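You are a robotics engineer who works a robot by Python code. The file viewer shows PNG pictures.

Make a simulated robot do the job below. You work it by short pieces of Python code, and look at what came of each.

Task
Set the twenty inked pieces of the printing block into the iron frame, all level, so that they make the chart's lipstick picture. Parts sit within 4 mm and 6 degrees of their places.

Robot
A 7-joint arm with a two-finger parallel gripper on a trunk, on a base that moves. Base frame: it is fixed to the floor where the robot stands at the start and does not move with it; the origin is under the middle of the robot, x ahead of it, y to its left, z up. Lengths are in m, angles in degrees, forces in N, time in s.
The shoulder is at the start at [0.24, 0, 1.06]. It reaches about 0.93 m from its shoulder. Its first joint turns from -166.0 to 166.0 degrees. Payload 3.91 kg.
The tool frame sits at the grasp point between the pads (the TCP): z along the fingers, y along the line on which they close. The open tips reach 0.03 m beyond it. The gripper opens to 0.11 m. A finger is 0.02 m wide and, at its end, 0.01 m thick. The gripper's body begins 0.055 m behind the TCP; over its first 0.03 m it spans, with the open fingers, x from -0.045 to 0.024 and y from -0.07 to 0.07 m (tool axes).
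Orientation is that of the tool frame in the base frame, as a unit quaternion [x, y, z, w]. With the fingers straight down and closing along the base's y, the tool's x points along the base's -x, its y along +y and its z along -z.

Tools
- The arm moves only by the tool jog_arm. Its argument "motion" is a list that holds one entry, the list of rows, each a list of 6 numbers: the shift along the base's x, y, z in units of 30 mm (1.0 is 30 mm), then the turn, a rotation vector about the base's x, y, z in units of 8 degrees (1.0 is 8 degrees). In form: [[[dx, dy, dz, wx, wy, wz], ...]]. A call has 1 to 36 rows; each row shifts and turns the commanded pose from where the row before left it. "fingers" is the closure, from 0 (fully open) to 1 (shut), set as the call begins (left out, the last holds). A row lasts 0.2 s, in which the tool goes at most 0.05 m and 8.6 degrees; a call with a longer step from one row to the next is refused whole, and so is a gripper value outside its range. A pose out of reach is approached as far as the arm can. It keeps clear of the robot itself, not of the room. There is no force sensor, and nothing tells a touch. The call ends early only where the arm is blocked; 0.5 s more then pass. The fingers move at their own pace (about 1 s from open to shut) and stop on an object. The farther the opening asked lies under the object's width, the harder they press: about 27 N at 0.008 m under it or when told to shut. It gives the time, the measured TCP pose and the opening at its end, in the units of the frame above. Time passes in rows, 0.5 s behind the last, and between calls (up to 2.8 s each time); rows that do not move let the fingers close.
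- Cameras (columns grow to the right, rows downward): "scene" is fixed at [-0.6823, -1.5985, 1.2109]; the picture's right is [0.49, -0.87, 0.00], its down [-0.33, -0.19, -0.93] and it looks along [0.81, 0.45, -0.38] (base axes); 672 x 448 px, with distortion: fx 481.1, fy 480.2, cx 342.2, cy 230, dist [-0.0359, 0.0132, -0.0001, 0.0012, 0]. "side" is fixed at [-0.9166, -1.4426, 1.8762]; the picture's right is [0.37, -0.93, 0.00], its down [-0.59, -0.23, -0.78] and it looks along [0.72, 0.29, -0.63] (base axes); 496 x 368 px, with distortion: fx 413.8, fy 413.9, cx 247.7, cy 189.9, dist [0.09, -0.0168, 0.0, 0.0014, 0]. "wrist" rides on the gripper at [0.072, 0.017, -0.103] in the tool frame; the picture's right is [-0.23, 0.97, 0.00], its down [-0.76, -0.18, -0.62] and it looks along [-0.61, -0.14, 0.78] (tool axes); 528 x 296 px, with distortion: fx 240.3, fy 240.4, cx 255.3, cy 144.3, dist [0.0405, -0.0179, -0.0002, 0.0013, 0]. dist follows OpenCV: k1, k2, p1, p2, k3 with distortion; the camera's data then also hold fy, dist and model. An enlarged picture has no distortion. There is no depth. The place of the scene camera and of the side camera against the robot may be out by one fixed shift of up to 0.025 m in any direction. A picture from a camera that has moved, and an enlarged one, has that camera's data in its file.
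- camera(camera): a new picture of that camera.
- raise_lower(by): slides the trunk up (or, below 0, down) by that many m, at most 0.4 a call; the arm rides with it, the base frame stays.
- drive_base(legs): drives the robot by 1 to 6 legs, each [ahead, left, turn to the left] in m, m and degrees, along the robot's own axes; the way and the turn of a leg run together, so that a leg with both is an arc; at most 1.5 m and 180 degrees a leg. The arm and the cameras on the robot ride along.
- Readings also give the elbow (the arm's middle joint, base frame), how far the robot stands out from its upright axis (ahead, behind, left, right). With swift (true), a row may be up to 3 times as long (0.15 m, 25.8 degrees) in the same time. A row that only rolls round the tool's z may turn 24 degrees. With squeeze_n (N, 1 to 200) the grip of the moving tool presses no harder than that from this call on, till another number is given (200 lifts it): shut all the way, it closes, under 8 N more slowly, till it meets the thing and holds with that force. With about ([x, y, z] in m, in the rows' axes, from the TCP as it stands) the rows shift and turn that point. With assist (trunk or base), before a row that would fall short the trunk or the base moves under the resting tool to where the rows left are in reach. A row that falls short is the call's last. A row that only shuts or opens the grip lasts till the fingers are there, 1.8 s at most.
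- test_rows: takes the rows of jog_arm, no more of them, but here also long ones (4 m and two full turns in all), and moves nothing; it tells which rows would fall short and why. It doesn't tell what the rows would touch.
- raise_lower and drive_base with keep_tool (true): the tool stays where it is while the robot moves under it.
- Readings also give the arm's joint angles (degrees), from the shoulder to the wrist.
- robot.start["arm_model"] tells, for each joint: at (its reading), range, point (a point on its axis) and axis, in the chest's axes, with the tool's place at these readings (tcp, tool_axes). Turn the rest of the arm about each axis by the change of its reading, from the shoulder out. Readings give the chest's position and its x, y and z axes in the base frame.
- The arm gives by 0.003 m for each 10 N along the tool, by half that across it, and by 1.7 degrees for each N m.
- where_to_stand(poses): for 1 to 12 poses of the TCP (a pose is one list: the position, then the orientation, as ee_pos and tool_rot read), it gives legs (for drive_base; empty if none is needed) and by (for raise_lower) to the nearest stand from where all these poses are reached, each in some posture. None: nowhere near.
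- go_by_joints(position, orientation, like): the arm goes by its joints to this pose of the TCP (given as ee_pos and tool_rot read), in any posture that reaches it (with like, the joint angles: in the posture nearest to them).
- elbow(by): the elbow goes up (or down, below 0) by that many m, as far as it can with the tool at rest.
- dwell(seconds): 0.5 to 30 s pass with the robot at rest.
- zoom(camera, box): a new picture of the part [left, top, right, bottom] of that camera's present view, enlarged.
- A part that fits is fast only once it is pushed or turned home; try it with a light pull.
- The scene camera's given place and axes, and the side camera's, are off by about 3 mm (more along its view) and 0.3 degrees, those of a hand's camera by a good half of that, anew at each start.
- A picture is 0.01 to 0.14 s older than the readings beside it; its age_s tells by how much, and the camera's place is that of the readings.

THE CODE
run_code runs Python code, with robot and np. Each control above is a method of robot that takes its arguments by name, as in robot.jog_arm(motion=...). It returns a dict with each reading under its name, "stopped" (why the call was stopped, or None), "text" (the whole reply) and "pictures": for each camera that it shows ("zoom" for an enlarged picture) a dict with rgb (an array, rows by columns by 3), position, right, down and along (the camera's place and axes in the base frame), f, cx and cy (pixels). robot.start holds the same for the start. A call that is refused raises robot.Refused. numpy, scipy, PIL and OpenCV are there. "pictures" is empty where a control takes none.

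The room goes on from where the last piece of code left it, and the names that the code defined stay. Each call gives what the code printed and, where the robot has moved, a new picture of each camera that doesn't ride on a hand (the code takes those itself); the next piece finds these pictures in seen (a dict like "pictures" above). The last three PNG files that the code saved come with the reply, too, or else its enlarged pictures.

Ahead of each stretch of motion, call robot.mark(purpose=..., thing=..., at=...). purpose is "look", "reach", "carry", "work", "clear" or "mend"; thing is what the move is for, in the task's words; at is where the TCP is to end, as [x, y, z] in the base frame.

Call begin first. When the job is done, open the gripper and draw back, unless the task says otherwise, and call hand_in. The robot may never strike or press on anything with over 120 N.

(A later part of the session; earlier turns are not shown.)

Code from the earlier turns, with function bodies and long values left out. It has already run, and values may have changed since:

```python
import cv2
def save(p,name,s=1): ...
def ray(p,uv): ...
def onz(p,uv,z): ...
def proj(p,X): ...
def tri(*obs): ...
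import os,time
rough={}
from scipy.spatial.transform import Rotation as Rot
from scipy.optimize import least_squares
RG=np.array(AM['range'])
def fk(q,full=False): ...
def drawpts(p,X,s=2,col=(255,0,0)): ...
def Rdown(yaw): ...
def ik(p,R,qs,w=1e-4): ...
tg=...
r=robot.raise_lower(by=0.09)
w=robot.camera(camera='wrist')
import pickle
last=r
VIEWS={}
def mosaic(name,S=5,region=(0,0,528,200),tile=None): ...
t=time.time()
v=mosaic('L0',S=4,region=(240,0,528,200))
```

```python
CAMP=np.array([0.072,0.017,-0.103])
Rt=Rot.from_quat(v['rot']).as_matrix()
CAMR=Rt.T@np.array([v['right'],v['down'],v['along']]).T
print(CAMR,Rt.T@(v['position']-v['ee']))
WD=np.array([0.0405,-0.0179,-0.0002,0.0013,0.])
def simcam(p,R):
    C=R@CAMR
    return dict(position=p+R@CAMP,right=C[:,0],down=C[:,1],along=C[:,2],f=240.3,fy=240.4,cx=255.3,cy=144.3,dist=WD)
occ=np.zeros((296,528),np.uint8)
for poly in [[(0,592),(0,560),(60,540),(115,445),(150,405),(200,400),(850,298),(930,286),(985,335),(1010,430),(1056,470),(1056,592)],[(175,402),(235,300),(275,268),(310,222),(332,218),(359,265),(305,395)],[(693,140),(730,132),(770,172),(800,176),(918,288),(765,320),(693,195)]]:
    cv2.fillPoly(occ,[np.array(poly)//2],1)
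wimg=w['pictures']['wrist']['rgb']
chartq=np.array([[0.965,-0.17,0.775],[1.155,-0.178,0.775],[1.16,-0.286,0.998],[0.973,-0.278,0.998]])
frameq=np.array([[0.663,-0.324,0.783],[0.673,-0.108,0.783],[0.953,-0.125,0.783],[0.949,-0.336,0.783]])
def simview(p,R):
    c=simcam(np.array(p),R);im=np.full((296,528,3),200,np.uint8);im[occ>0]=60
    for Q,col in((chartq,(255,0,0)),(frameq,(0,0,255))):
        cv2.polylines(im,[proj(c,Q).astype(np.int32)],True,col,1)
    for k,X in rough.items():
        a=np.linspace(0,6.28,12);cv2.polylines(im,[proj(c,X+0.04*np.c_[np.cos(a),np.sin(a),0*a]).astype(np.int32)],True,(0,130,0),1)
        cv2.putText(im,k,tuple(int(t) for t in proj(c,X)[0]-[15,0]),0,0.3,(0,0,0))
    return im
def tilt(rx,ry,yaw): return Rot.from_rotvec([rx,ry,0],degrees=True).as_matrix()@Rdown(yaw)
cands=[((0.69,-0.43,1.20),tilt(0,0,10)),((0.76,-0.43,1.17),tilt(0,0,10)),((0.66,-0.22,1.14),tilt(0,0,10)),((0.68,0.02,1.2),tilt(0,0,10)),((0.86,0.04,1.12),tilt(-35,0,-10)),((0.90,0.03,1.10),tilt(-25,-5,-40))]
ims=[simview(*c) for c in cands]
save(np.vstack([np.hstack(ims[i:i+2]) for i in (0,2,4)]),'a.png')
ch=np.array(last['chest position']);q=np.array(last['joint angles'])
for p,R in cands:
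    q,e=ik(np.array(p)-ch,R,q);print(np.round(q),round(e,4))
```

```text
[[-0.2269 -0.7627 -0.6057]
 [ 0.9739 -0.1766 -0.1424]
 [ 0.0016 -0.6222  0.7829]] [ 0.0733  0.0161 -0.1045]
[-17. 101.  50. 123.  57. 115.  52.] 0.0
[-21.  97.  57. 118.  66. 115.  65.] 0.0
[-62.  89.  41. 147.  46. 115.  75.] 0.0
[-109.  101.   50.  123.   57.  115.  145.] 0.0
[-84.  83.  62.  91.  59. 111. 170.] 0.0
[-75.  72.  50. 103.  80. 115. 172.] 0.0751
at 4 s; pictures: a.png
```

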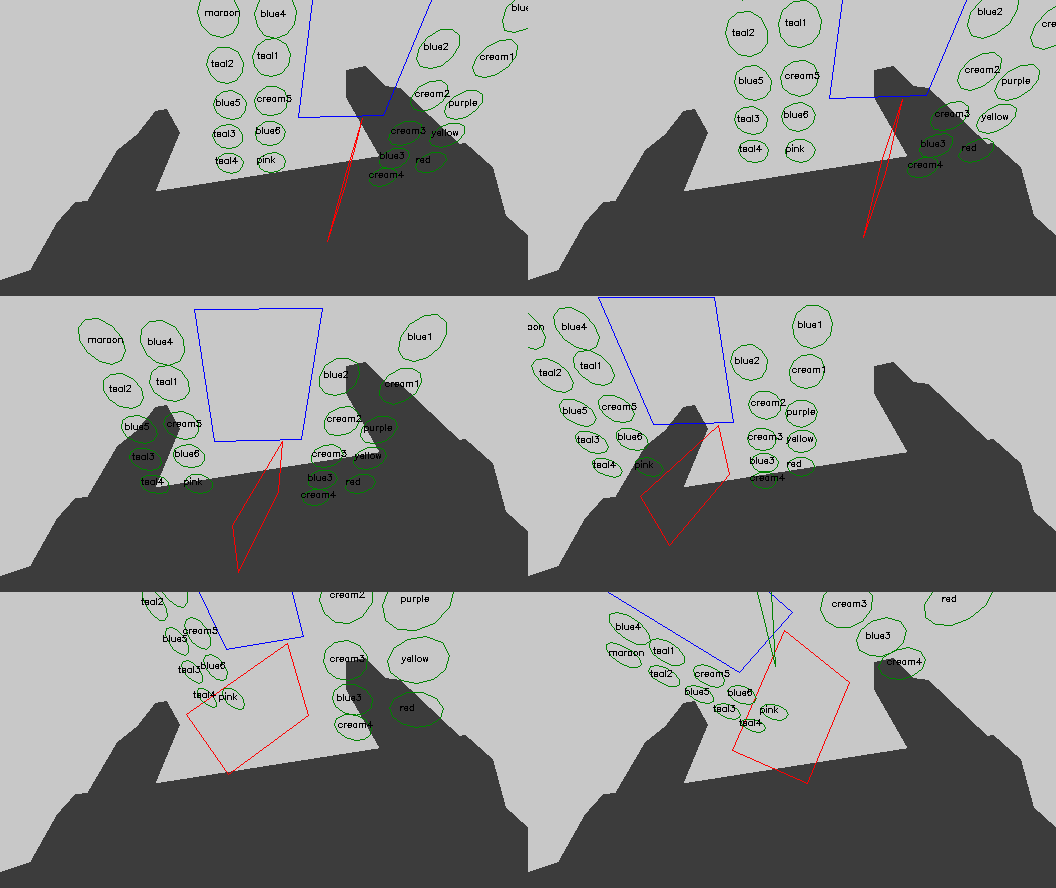

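```python
CMD={'p':np.array(last['ee_pos']),'R':Rdown(0)}
def cur(): return np.array(last['ee_pos']),Rot.from_quat(last['tool_rot']).as_matrix()
def rows_from(poses,p0,R0):
    rows=[];p,R=p0,R0
    for P,Q in poses:
        rows.append([float(x) for x in np.r_[(P-p)/0.03,Rot.from_matrix(Q@R.T).as_rotvec(degrees=True)/8]]);p,R=P,Q
    return rows
def line(p0,R0,p1,R1,vmax=0.042,wmax=7.8,nmin=2):
    rv=Rot.from_matrix(R1@R0.T).as_rotvec(degrees=True)
    need=max(np.linalg.norm(p1-p0)/vmax,np.linalg.norm(rv)/wmax)
    n=max(nmin,int(np.ceil(need+1.2)))
    wv=np.ones(n);wv[0]=wv[-1]=0.4 if n>2 else 1
    s=np.cumsum(wv)/wv.sum()
    return [(p0+(p1-p0)*a,Rot.from_rotvec(rv*a,degrees=True).as_matrix()@R0) for a in s]
looks=[(np.array((0.73,-0.43,1.16)),tilt(0,0,10)),(np.array((0.70,-0.2,1.11)),tilt(0,0,10)),(np.array((0.73,0.02,1.15)),tilt(0,0,10)),(np.array((0.89,0.04,1.11)),tilt(-33,0,-3))]
p,R=cur();print(robot.test_rows(motion=[rows_from(looks,p,R)])['text'])
ims=[simview(*c) for c in looks]
save(np.vstack([np.hstack(ims[i:i+2]) for i in (0,2)]),'a.png')
q=np.array(last['joint angles'])
for p,R in looks:
    q,e=ik(np.array(p)-ch,R,q);print(np.round(q),round(e,4))
```

```text
every row is in reach
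[-19.  95.  56. 123.  65. 115.  59.] 0.0
[-67.  86.  50. 145.  58. 115.  86.] 0.0
[-101.   94.   57.  123.   67.  115.  141.] 0.0
[-79.  82.  61.  87.  64. 112. 164.] 0.0
at 4 s; pictures: scene, side, a.png
```

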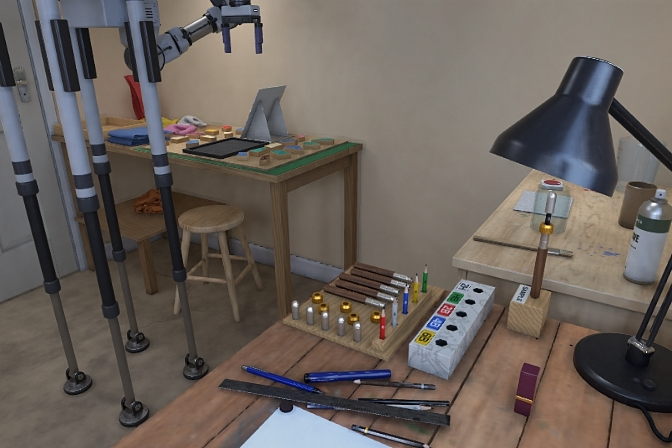

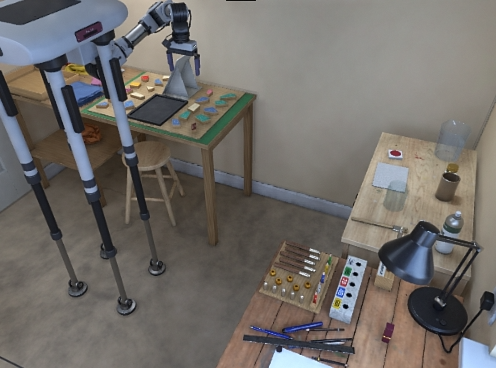

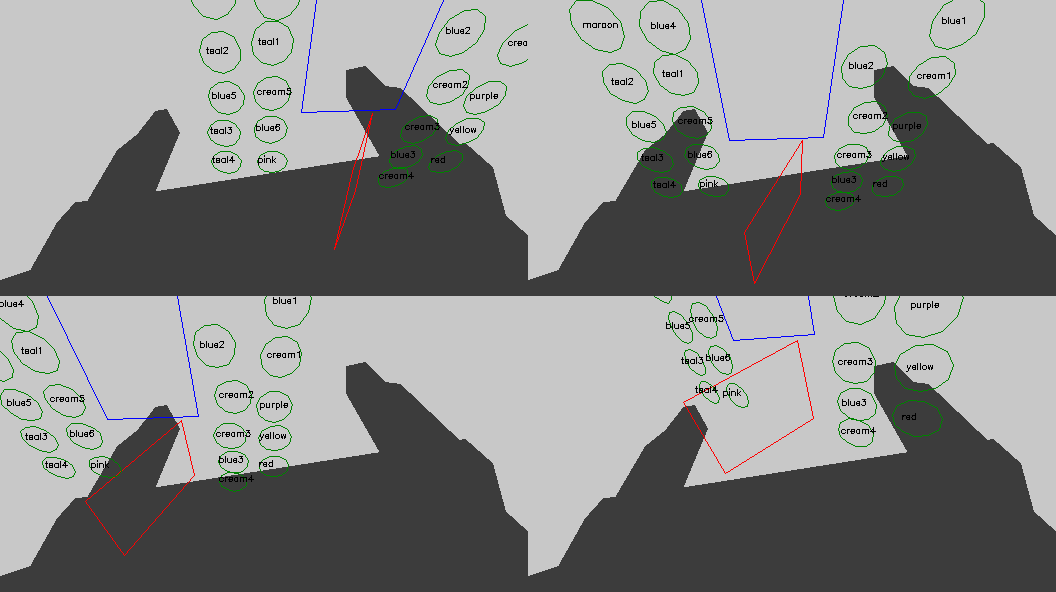

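```python
LOG=[]
def jog(poses,fingers=None,quiet=False,**kw):
    global last
    rows=rows_from(poses,CMD['p'],CMD['R'])
    assert len(rows)<=36,len(rows)
    a=dict(motion=[rows],**kw)
    if fingers is not None:a['fingers']=float(fingers)
    r=robot.jog_arm(**a);last=r
    CMD['p'],CMD['R']=poses[-1][0].copy(),poses[-1][1].copy()
    p,R=cur()
    LOG.append((CMD['p'].copy(),CMD['R'].copy(),{k:v for k,v in r.items() if k!='pictures'}))
    if not quiet: print('t',r['t'],'n',len(rows),'p',p,'err mm',np.round((p-CMD['p'])*1e3,1),'deg',np.round(Rot.from_matrix(R@CMD['R'].T).as_rotvec(degrees=True),2),'w',r['gripper_width'],'q',r['joint angles'],'elb',r['elbow'],'ch',r['chest position'],r['stopped'])
    if r['stopped']: print(r['text'])
    return r
CMD['p'],CMD['R']=cur()
robot.mark(purpose='look',thing="the pieces, on the way to the chart's face",at=list(map(float,looks[0][0])))
r=jog(line(CMD['p'],CMD['R'],*looks[0]));print(r['text'],r['pictures'].keys())
v=mosaic('L1',S=4,region=(170,0,528,190));save(v['rgb'][:850,700:],'w.png')
```

```text
t 6.0 n 8 p [ 0.7299 -0.4289  1.1609] err mm [-0.1  1.1  0.9] deg [-0.35  0.08 -0.13] w 0.1099 q [-27.0, 108.0, 62.3, 123.4, 59.1, 101.2, 66.1] elb [0.7862, -0.0805, 1.2772] ch [0.3711, -0.2087, 1.1495] None
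t: 6.0
ee_pos: [0.7299, -0.4289, 1.1609]
tool_rot: [-0.086, 0.996, -0.003, -0.001]
gripper_width: 0.1099
joint angles: [-27.0, 108.0, 62.3, 123.4, 59.1, 101.2, 66.1]
elbow: [0.7862, -0.0805, 1.2772]
joints allow a turn about the tool's z of: [110.0, -240.0]
trunk travel left (down, up): [-0.665, 0.017]
robot x, y, heading: [0.2286, -0.2092, 0.3]
stands out: [0.626, 0.34, 0.34, 0.34]
chest position: [0.3711, -0.2087, 1.1495]
chest axes: [[1.0, 0.0011, 0.0003], [-0.0011, 1.0, -0.0001], [-0.0003, 0.0001, 1.0]] dict_keys([])
at 6 s; pictures: scene, side, w.png
```

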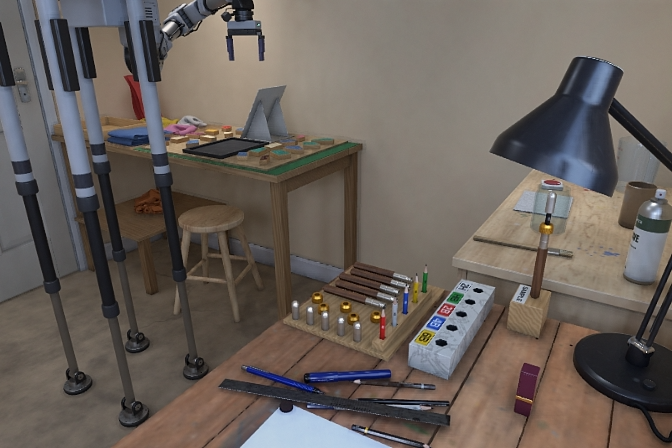

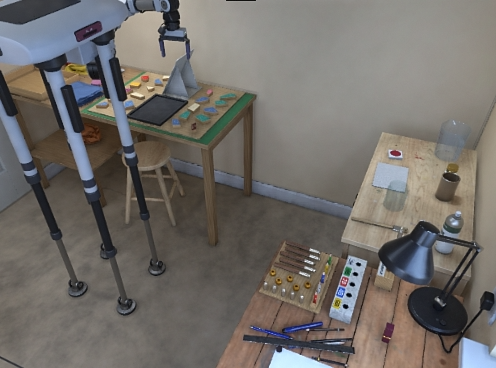

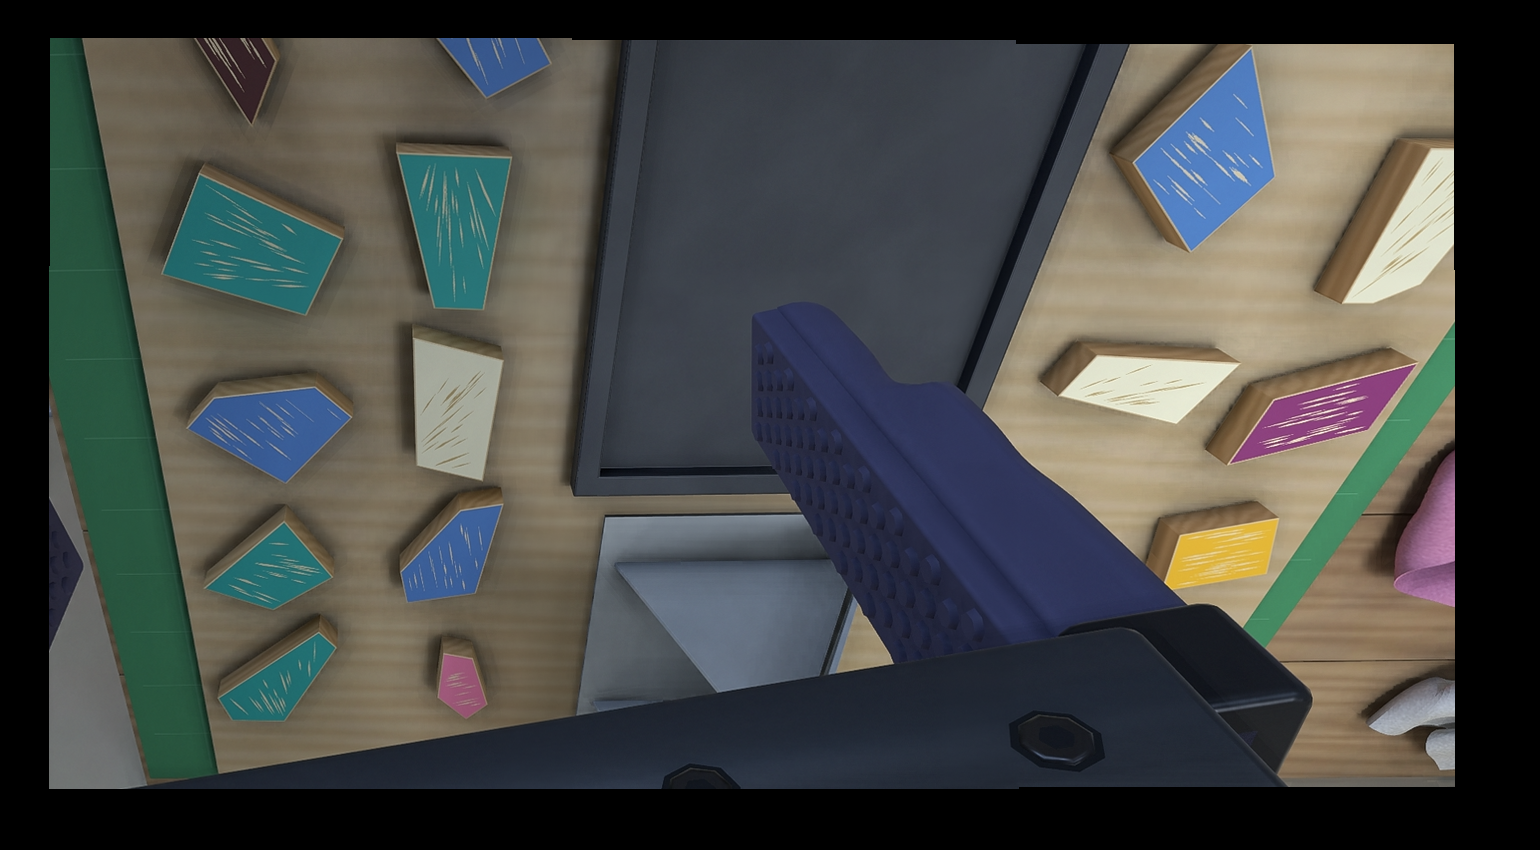

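```python
print(v['infos'][0],v['infos'][-1])
looks[1]=(np.array((0.71,-0.2,1.11)),tilt(0,6,10))
robot.mark(purpose='look',thing="the iron frame, on the way to the chart's face",at=list(map(float,looks[1][0])))
r=jog(line(CMD['p'],CMD['R'],*looks[1]))
v=mosaic('L2',S=4,region=(20,0,500,190));save(v['rgb'][:850],'a.png',0.7)
robot.mark(purpose='look',thing="the left pieces, on the way to the chart's face",at=list(map(float,looks[2][0])))
r=jog(line(CMD['p'],CMD['R'],*looks[2]))
v=mosaic('L3',S=4,region=(0,0,360,190));save(v['rgb'][:850,:1500],'b.png')
```

```text
{'position': array([ 0.6548, -0.4249,  1.2638]), 'right': array([ 0.0558,  0.9984, -0.0029]), 'down': array([ 0.7825, -0.042 ,  0.6213]), 'along': array([ 0.6201, -0.0371, -0.7837]), 'f': 967.1, 'cx': 341.2, 'cy': 575.4, 'age_s': 0.022} {'position': array([ 0.6548, -0.4249,  1.2638]), 'right': array([ 0.0558,  0.9984, -0.0029]), 'down': array([ 0.7825, -0.042 ,  0.6213]), 'along': array([ 0.6201, -0.0371, -0.7837]), 'f': 975.6, 'cx': -556.8, 'cy': 113.1, 'age_s': 0.022}
t 7.8 n 7 p [ 0.7087 -0.1998  1.1093] err mm [-1.3  0.2 -0.7] deg [-0.18 -0.14 -0.34] w 0.1099 q [-76.5, 102.3, 59.6, 140.8, 52.7, 100.3, 99.2] elb [0.5852, 0.1237, 1.2422] ch [0.3709, -0.2087, 1.1482] None
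t 9.7 n 7 p [0.729  0.0205 1.1508] err mm [-1.   0.5  0.8] deg [-0.33 -0.14 -0.02] w 0.1099 q [-107.6, 105.3, 62.9, 123.7, 61.4, 102.5, 147.0] elb [0.3958, 0.1256, 1.2616] ch [0.3714, -0.2088, 1.1504] None
at 10 s; pictures: scene, side, a.png, b.png
```

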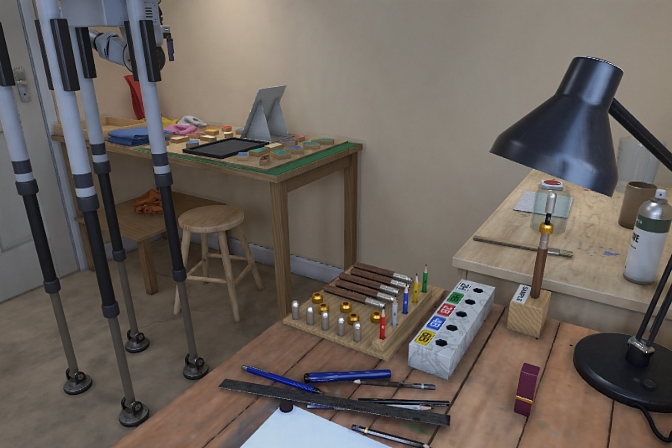

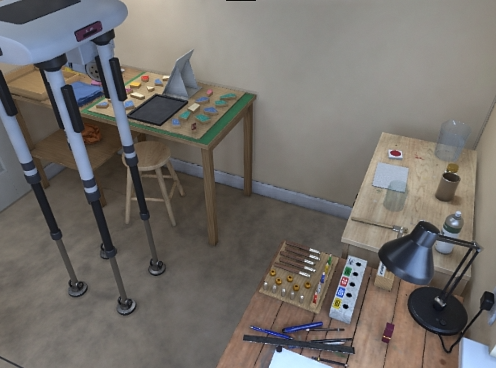

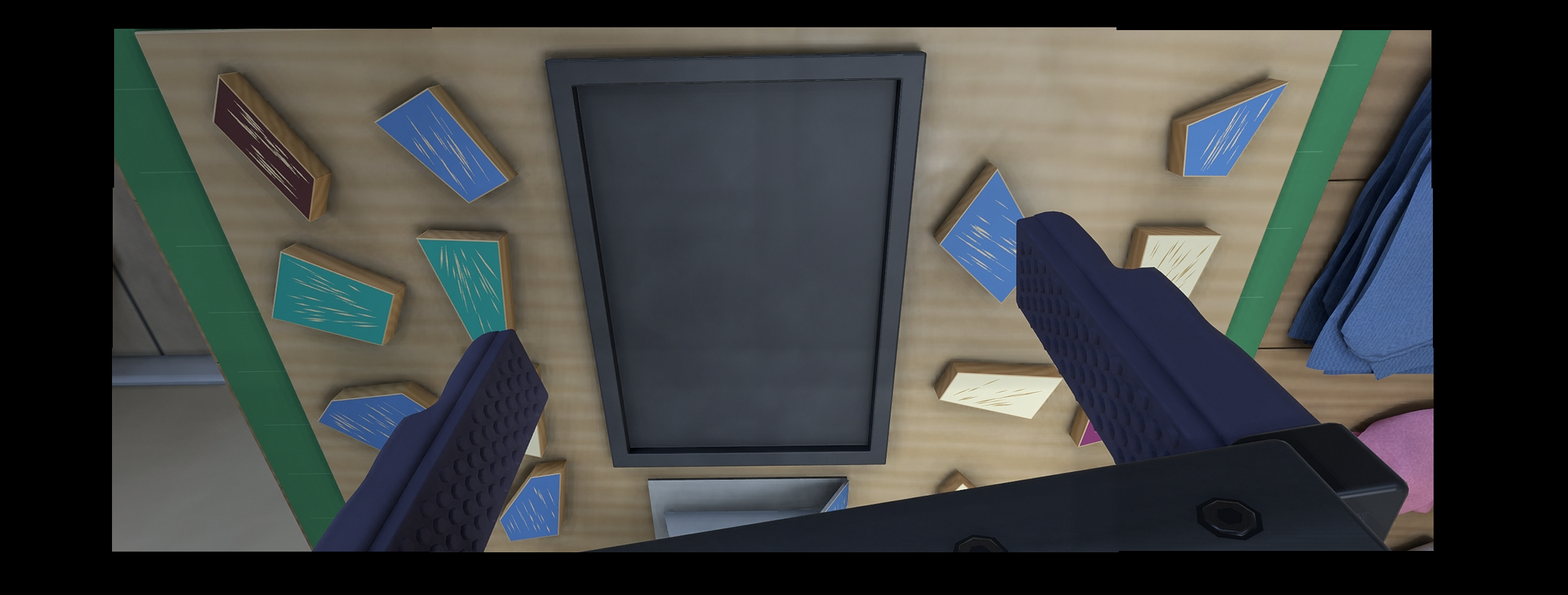

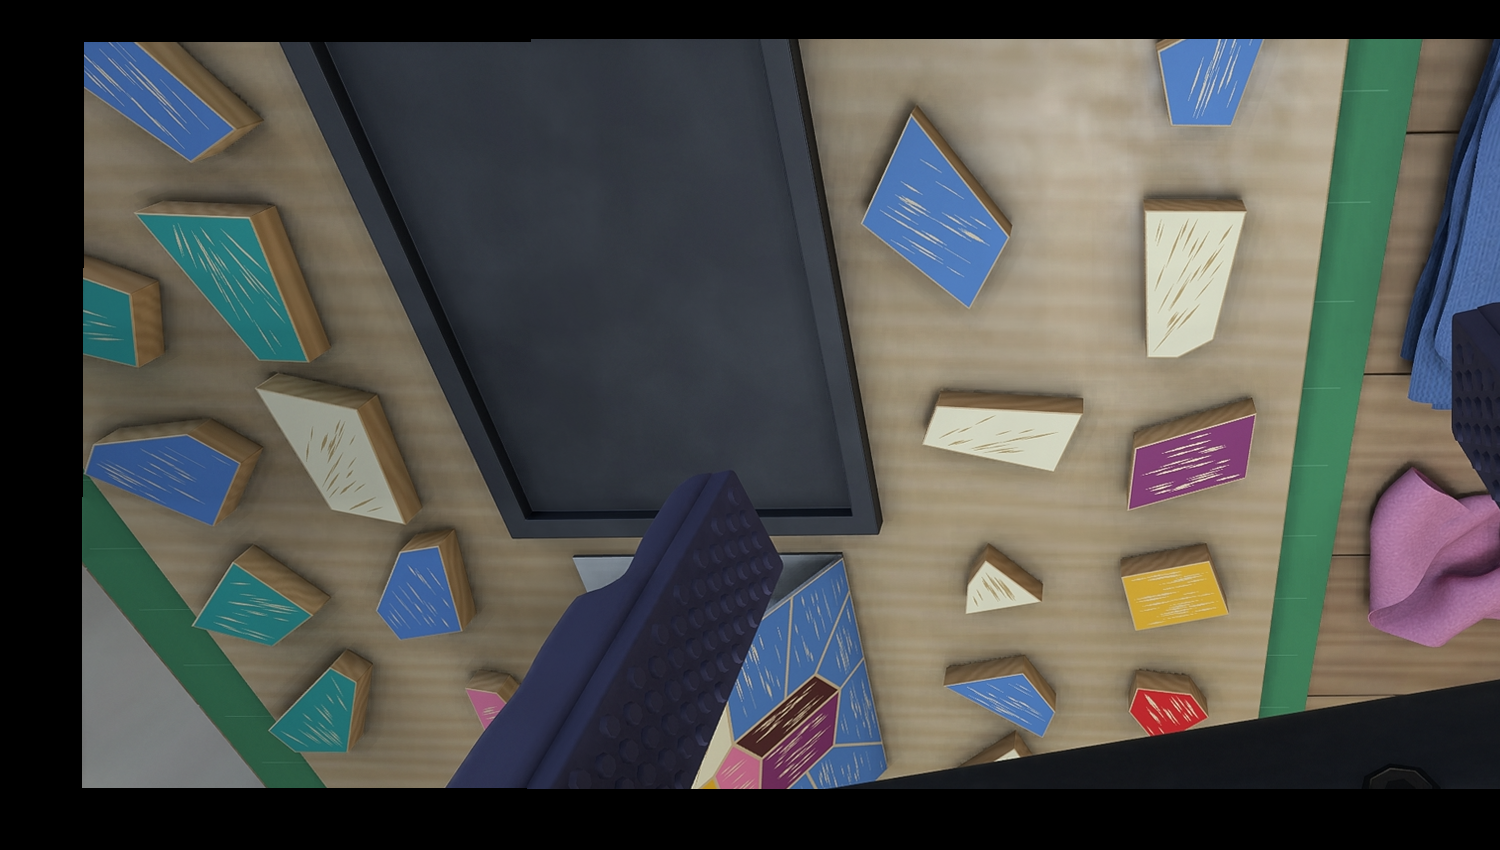

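```python
looks[3]=(np.array((0.89,0.035,1.11)),tilt(-34,0,-3))
robot.mark(purpose='look',thing="the chart's lipstick picture",at=list(map(float,looks[3][0])))
r=jog(line(CMD['p'],CMD['R'],*looks[3]))
v=mosaic('L4',S=5,region=(120,0,450,200));save(v['rgb'][:1050,600:2400],'a.png',0.85)
```

```text
t 11.3 n 6 p [0.8901 0.0352 1.1111] err mm [0.1 0.2 1.1] deg [-0.21  0.09 -0.38] w 0.1099 q [-83.1, 91.4, 72.1, 88.0, 54.2, 102.1, 168.8] elb [0.5478, 0.1453, 1.1693] ch [0.3717, -0.2087, 1.1504] None
at 11 s; pictures: scene, side, a.png
```

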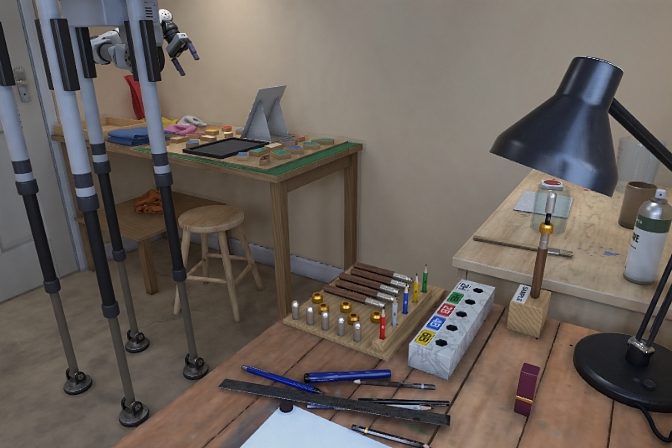

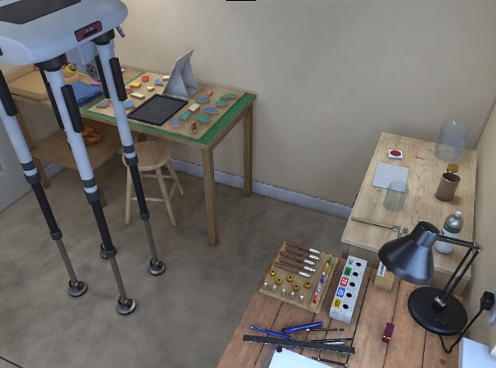

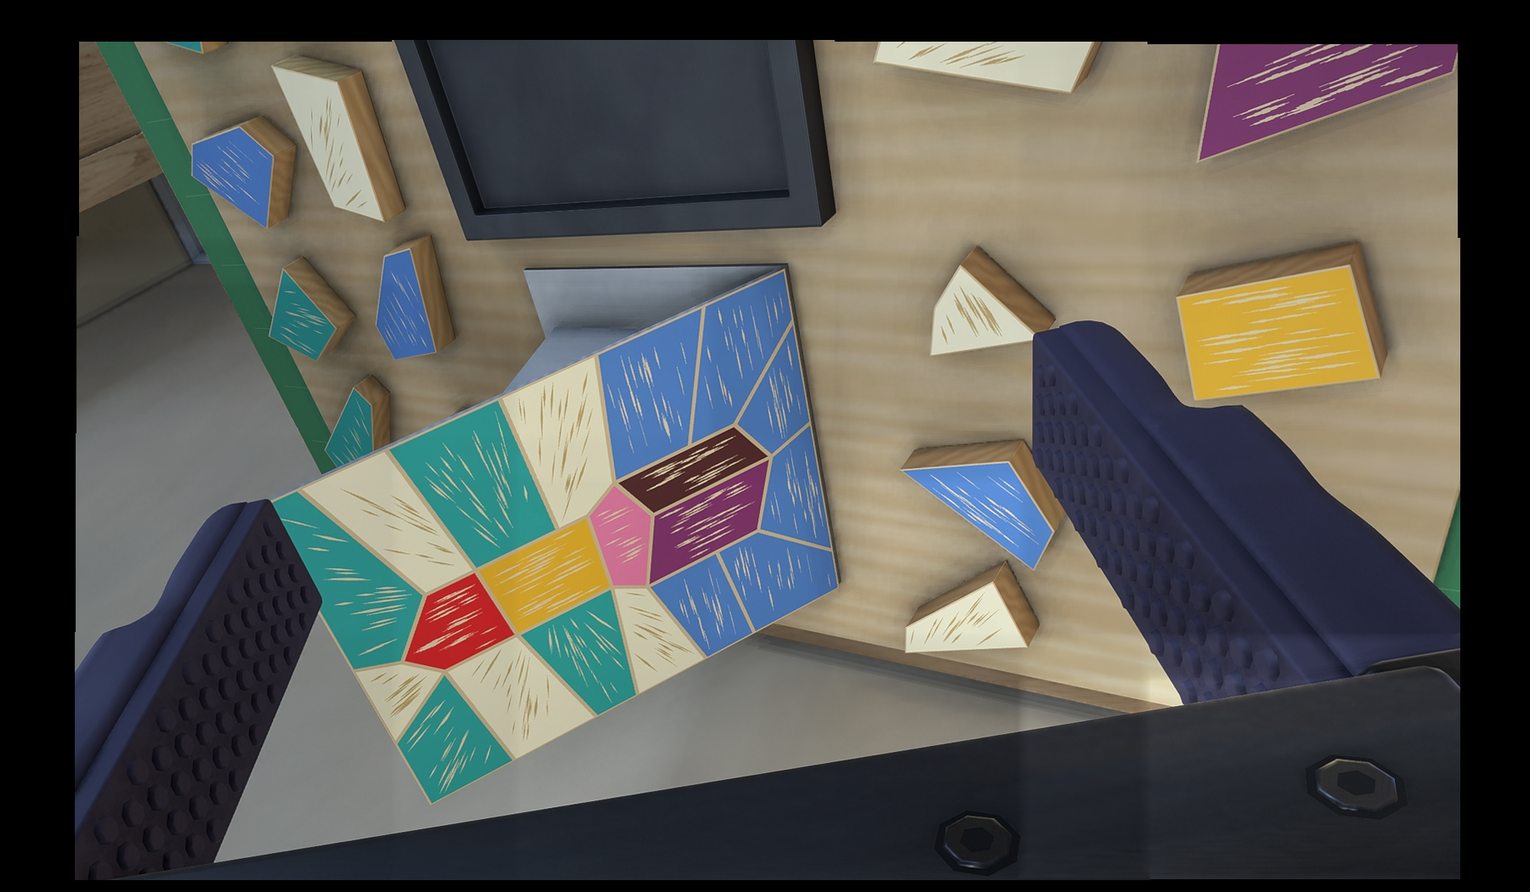

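```python
v=mosaic('L4',S=6,region=(120,0,450,200))
v=VIEWS['L4']
c4=(np.array([[788,265],[840,586],[432,804],[273,501]])/0.85+[600,0])*6/5   # bottom-near, bottom-far, top-far, top-near
# 3D rectangle fit
def chartfit(x):
    O=x[:3];R=Rot.from_rotvec(x[3:6]).as_matrix();wd,ht=x[6],x[7]
    Q=O+np.array([[0,0,0],[wd,0,0],[wd,ht,0],[0,ht,0]])@R.T
    return Q
R0=np.array([[1,0,0],[0,-0.44,0.9],[0,-0.9,-0.44]]).T
x0=np.r_[0.965,-0.17,0.77,Rot.from_matrix(R0).as_rotvec(),0.19,0.255]
rr=least_squares(lambda x:np.r_[(proj(v,chartfit(x))-c4).ravel(),1e4*(x[2]-0.772)],x0)
print(rr.x,rr.fun,chartfit(rr.x))
wd,ht=rr.x[6:8];k=4000
dst=np.array([[wd,ht],[0,ht],[0,0],[wd,0]])*k+20
Hc=cv2.getPerspectiveTransform(c4.astype(np.float32),dst.astype(np.float32))
chart=cv2.warpPerspective(v['rgb'],Hc,(int(wd*k)+40,int(ht*k)+40),flags=cv2.INTER_CUBIC)
save(chart,'a.png')
def ortho(v,z,x0=0.63,x1=1.23,y0=-0.6,y1=0.14,k=2000):
    xs=x1-(np.arange(int((x1-x0)*k)))/k;ys=y1-(np.arange(int((y1-y0)*k)))/k
    X,Y=np.meshgrid(xs,ys,indexing='ij')
    uv=proj(v,np.c_[X.ravel(),Y.ravel(),np.full(X.size,z)]).reshape(*X.shape,2).astype(np.float32)
    return cv2.remap(v['rgb'],uv[...,0],uv[...,1],cv2.INTER_CUBIC)
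o={n:ortho(VIEWS[n],0.79) for n in VIEWS}
save(np.hstack([o['L1'][:,:0],o['L3'][:,:740],o['L1'][:,740:]]),'b.png')
save(((o['L1'].astype(int)+o['L3'])//2).astype(np.uint8),'c.png')
```

```text
[ 0.9895 -0.1484  0.772   2.0509 -0.0533  0.0095  0.1854  0.2579] [ 1.6966  3.882  -1.4545 -2.7485  4.1227  0.9499 -3.7053 -2.1843 -0.    ] [[ 0.9895 -0.1484  0.772 ]
 [ 1.1747 -0.1547  0.7775]
 [ 1.1638 -0.2737  1.0061]
 [ 0.9786 -0.2674  1.0006]]
at 11 s; pictures: a.png, b.png, c.png
```

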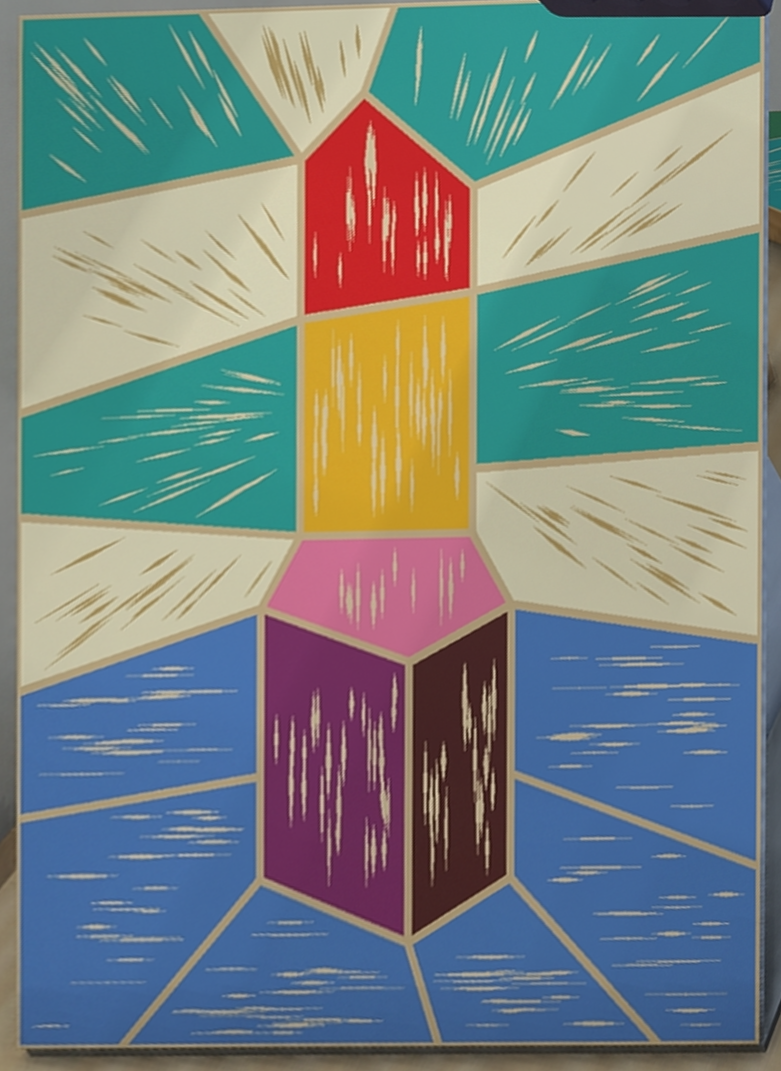

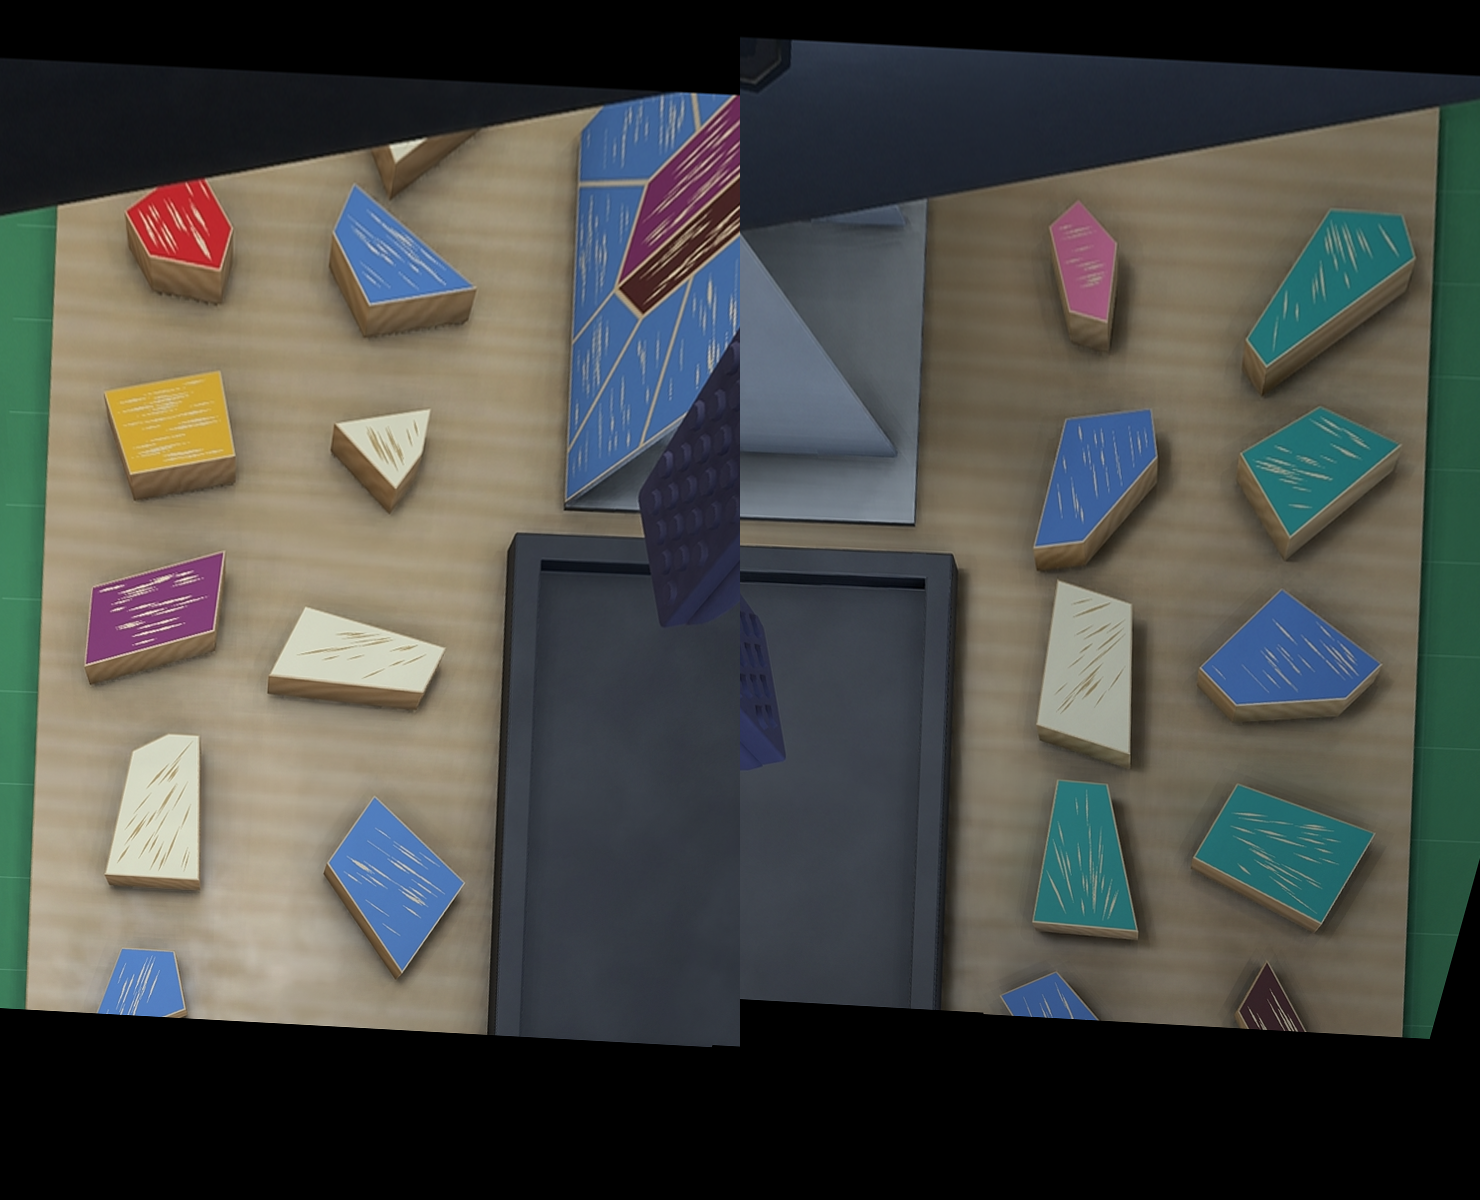

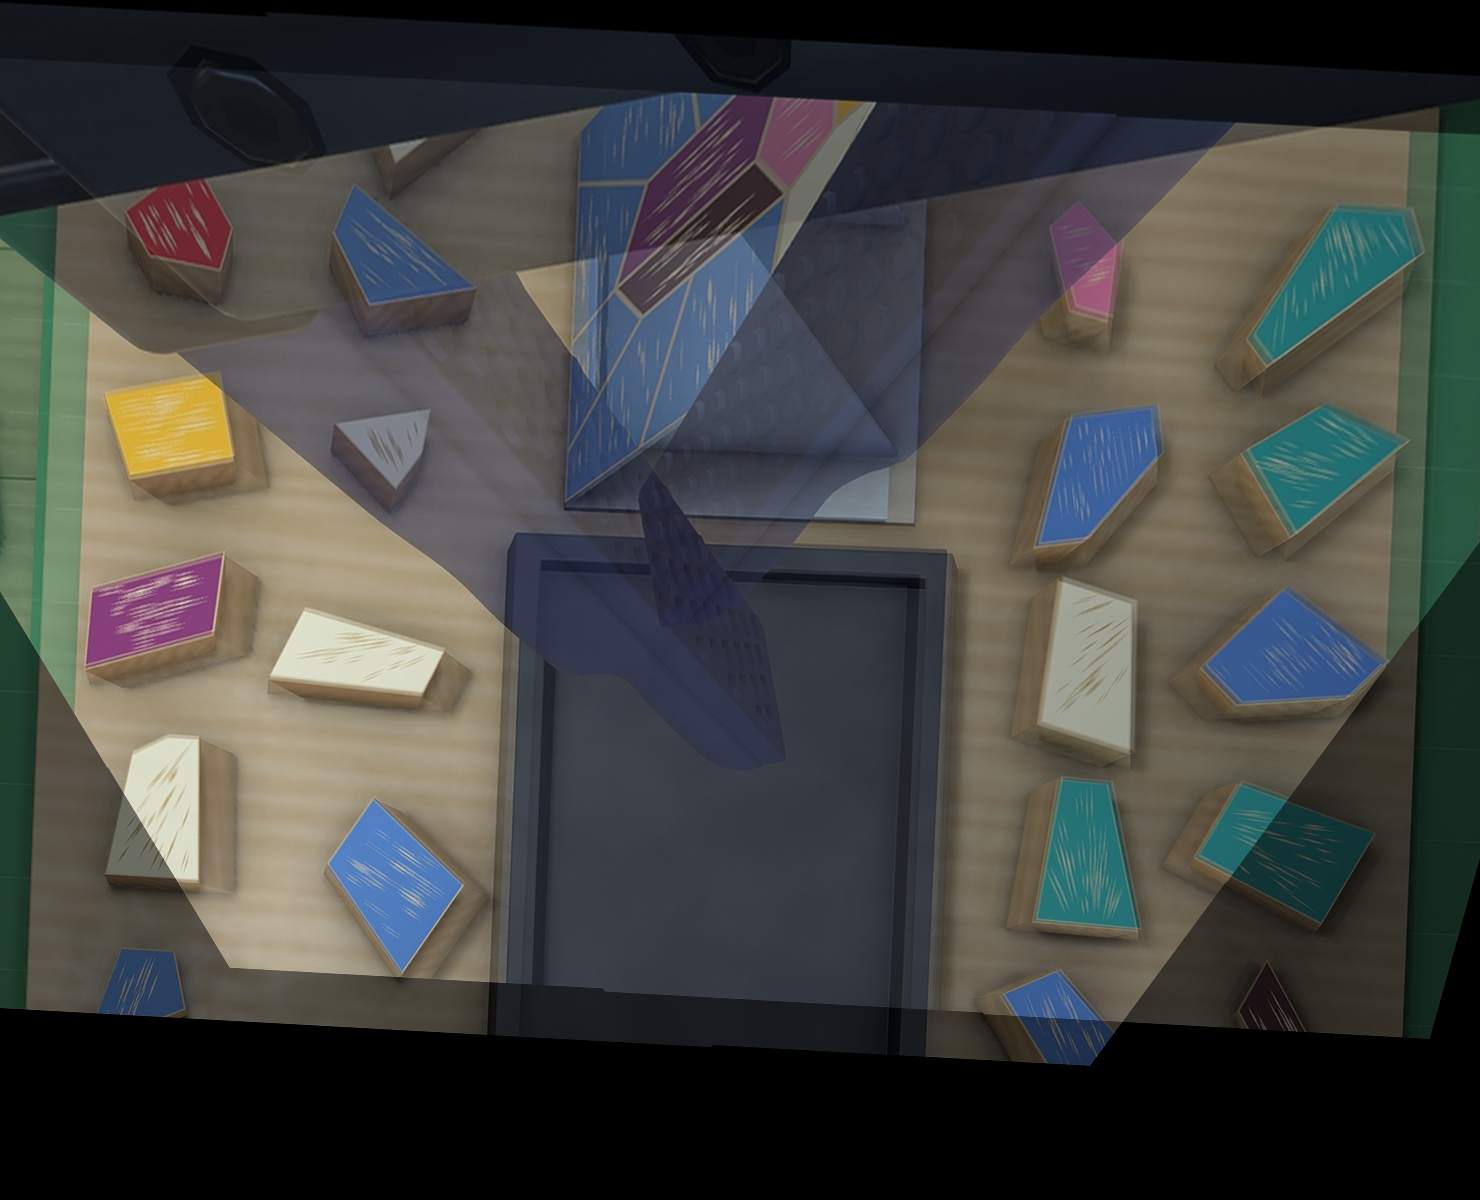

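```python
from scipy.ndimage import map_coordinates, gaussian_filter1d
def area(P): return 0.5*np.sum(P[:,0]*np.roll(P[:,1],-1)-np.roll(P[:,0],-1)*P[:,1])
def centroid(P):
    c=P[:,0]*np.roll(P[:,1],-1)-np.roll(P[:,0],-1)*P[:,1]
    return ((P+np.roll(P,-1,0))*c[:,None]).sum(0)/(3*c.sum())
def edges(P):
    d=np.roll(P,-1,0)-P;L=np.linalg.norm(d,axis=1);d=d/L[:,None];n=np.c_[d[:,1],-d[:,0]]*np.sign(area(P))
    return d,n,L
def from_lines(N,C):
    return np.array([np.linalg.solve(np.array([N[i-1],N[i]]),[C[i-1],C[i]]) for i in range(len(N))])
def offset(P,o):
    d,n,L=edges(P);return from_lines(n,(n*P).sum(1)+o)
def samp(img,uv):
    uv=np.asarray(uv,np.float32);sh=uv.shape[:-1];u=uv.reshape(-1,2)
    n=len(u);W=1000;pad=(-n)%W;u=np.r_[u,np.zeros((pad,2),np.float32)].reshape(-1,W,2)
    o=cv2.remap(img,u[...,0],u[...,1],cv2.INTER_LINEAR)
    return o.reshape(-1,*img.shape[2:])[:n].reshape(*sh,*img.shape[2:]).astype(np.float32)
def inkcolor(img,toimg,P):
    c=centroid(P);rs=np.random.RandomState(0);wv=rs.dirichlet(np.ones(len(P))*0.7,400);X=c+0.85*(wv@P-c)
    s=samp(img,toimg(X));return np.median(s,0)
def edgepts(img,toimg,P,rng,ink=None,valid=None,step=0.0006,marg=0.003):
    """points of the ink's edge along each side of P (plane coords, m)"""
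    if ink is None: ink=inkcolor(img,toimg,P)
    d,n,L=edges(P);ts=np.arange(-rng-0.0008,rng+0.0012,0.00004);out=[]
    for i in range(len(P)):
        ss=np.arange(min(marg,L[i]*.25),L[i]-min(marg,L[i]*.25),step)
        X=P[i]+ss[:,None,None]*d[i]+ts[None,:,None]*n[i]
        uv=toimg(X.reshape(-1,2)).reshape(len(ss),len(ts),2)
        s=samp(img,uv)
        ok=np.ones(len(ss),bool) if valid is None else samp(valid,uv).min(1)>0.99
        dist=np.linalg.norm(s-ink,axis=2)
        pts=[]
        for j in np.where(ok)[0]:
            dj=dist[j];ins=np.where((dj<22)&(ts<rng))[0]
            if len(ins)<8: continue
            # outermost point that still is ink, within the first run that starts inside
            runs=np.split(ins,np.where(np.diff(ins)>1)[0]+1);runs=[r_ for r_ in runs if len(r_)>=8]
            if not runs: continue
            e=max(runs,key=len)[-1] if True else runs[0][-1]
            seg=dj[e:e+18]
            if len(seg)<18 or seg.max()<35: continue
            base=np.median(dj[max(0,e-15):e+1]);top=np.percentile(seg,85);h=(base+top)/2
            a=max(e-10,0);kk=np.where(dj[a:e+18]>h)[0]
            if len(kk)==0 or kk[0]==0: continue
            kk=a+kk[0];t=ts[kk-1]+(h-dj[kk-1])/(dj[kk]-dj[kk-1])*0.00004
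            pts.append(P[i]+ss[j]*d[i]+t*n[i])
        out.append(np.array(pts).reshape(-1,2))
    return out
def fitline(pts,n0):
    d0=np.array([-n0[1],n0[0]]);s=pts@d0;t=pts@n0
    rs=np.random.RandomState(1);best=None
    for _ in range(60):
        i,j=rs.choice(len(s),2,replace=False)
        if abs(s[i]-s[j])<0.25*np.ptp(s): continue
        a=(t[i]-t[j])/(s[i]-s[j]);inl=np.abs(t-t[i]-a*(s-s[i]))<0.00018
        if best is None or inl.sum()>best.sum(): best=inl
    if best is None: best=np.ones(len(s),bool)
    for _ in range(2):
        a,b=np.polyfit(s[best],t[best],1);best=np.abs(t-a*s-b)<0.0002
    n=n0-a*d0;k=np.linalg.norm(n);return n/k,b/k,best
def fitpoly(img,toimg,P,rngs=(0.002,0.0007),valid=None,minpts=8):
    for rng in rngs:
        E=edgepts(img,toimg,P,rng,valid=valid);d,n,L=edges(P);N=[];C=[];good=[];IN=[]
        for i,e in enumerate(E):
            g=False
            if len(e)>=minpts:
                nn,cc,inl=fitline(e,n[i]);g=inl.sum()>=max(minpts,0.4*len(e)) and np.ptp(e[inl]@d[i])>0.3*L[i]
            if not g: nn,cc=n[i],n[i]@P[i]
            N.append(nn);C.append(cc);good.append(g);IN.append(e[inl] if g else np.zeros((0,2)))
        P=from_lines(N,C)
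    return P,good,IN
CH0={'teal3':[(22,17),(201,15),(293,155),(22,208)],'cream3':[(212,14),(388,9),(360,92),(301,148)],'teal4':[(398,8),(760,-1),(760,62),(476,180),(370,91)],
'red':[(305,160),(365,98),(470,188),(470,288),(305,314)],'cream5':[(22,218),(296,164),(296,315),(22,408)],'cream2':[(478,189),(759,73),(758,223),(478,285)],
'teal1':[(22,418),(296,325),(296,531),(22,513)],'yellow':[(305,323),(470,296),(470,529),(305,531)],'teal2':[(478,294),(758,233),(757,442),(478,463)],
'cream4':[(22,522),(293,540),(259,603),(22,687)],'pink':[(303,540),(470,538),(505,602),(408,655),(268,605)],'cream1':[(478,472),(757,451),(757,634),(514,600),(478,532)],
'bL1':[(22,697),(257,613),(257,772),(22,813)],'purple':[(265,613),(404,664),(404,934),(265,877)],'maroon':[(413,663),(506,612),(506,875),(413,932)],
'bR1':[(515,609),(757,643),(756,859),(515,770)],'bL2':[(22,823),(257,782),(257,879),(120,1041),(22,1041)],'bB1':[(262,886),(405,945),(432,1041),(133,1041)],
'bB2':[(415,943),(510,884),(648,1041),(442,1041)],'bR2':[(515,780),(756,870),(755,1041),(661,1041),(515,877)]}
Hi=np.linalg.inv(Hc)
def hom(H,X): Y=np.c_[X,np.ones(len(X))]@H.T;return Y[:,:2]/Y[:,2:]
toch=lambda X:hom(Hi,X*4000)
CH1={}
im=cv2.warpPerspective(VIEWS['L4']['rgb'],np.array([[1,0,20],[0,1,20],[0,0,1]])@Hc,(830,1120),flags=cv2.INTER_CUBIC)
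for k_,P in CH0.items():
    Q,g,IN=fitpoly(VIEWS['L4']['rgb'],toch,np.array(P,float)/4000,rngs=(0.001,0.0005));CH1[k_]=Q;print(k_,g,np.round(np.abs(Q*4000-P).max(),1))
    cv2.polylines(im,[((Q*4000+20)*16).astype(np.int32)],True,(0,0,0),1,cv2.LINE_AA,4)
save(im,'a.png')
```

```text
teal3 [np.True_, np.True_, np.True_, np.True_] 3.1
cream3 [np.True_, np.True_, np.True_, np.True_] 5.2
teal4 [np.True_, np.True_, np.True_, np.True_, np.True_] 3.4
red [np.True_, np.True_, np.True_, np.True_, np.True_] 1.2
cream5 [np.True_, np.True_, np.True_, np.True_] 1.8
cream2 [np.True_, np.True_, np.True_, False] 2.1
teal1 [np.True_, np.True_, np.True_, np.True_] 0.9
yellow [np.True_, np.True_, np.True_, np.True_] 2.3
teal2 [np.True_, np.True_, np.True_, np.True_] 1.5
cream4 [np.True_, np.True_, np.True_, np.True_] 1.9
pink [np.True_, np.True_, np.True_, np.True_, np.True_] 2.1
cream1 [np.True_, np.True_, np.True_, np.True_, np.True_] 3.0
bL1 [np.True_, np.True_, np.True_, np.True_] 1.7
purple [np.True_, np.True_, np.True_, np.True_] 1.7
maroon [np.True_, np.True_, np.True_, np.True_] 2.9
bR1 [np.True_, np.True_, np.True_, np.True_] 1.1
bL2 [np.True_, np.True_, np.True_, np.True_, np.True_] 3.1
bB1 [np.True_, np.True_, np.True_, np.True_] 2.5
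bB2 [np.True_, np.True_, np.True_, np.True_] 3.1
bR2 [np.True_, np.True_, False, np.True_, np.True_] 3.7
at 11 s; pictures: a.png
```

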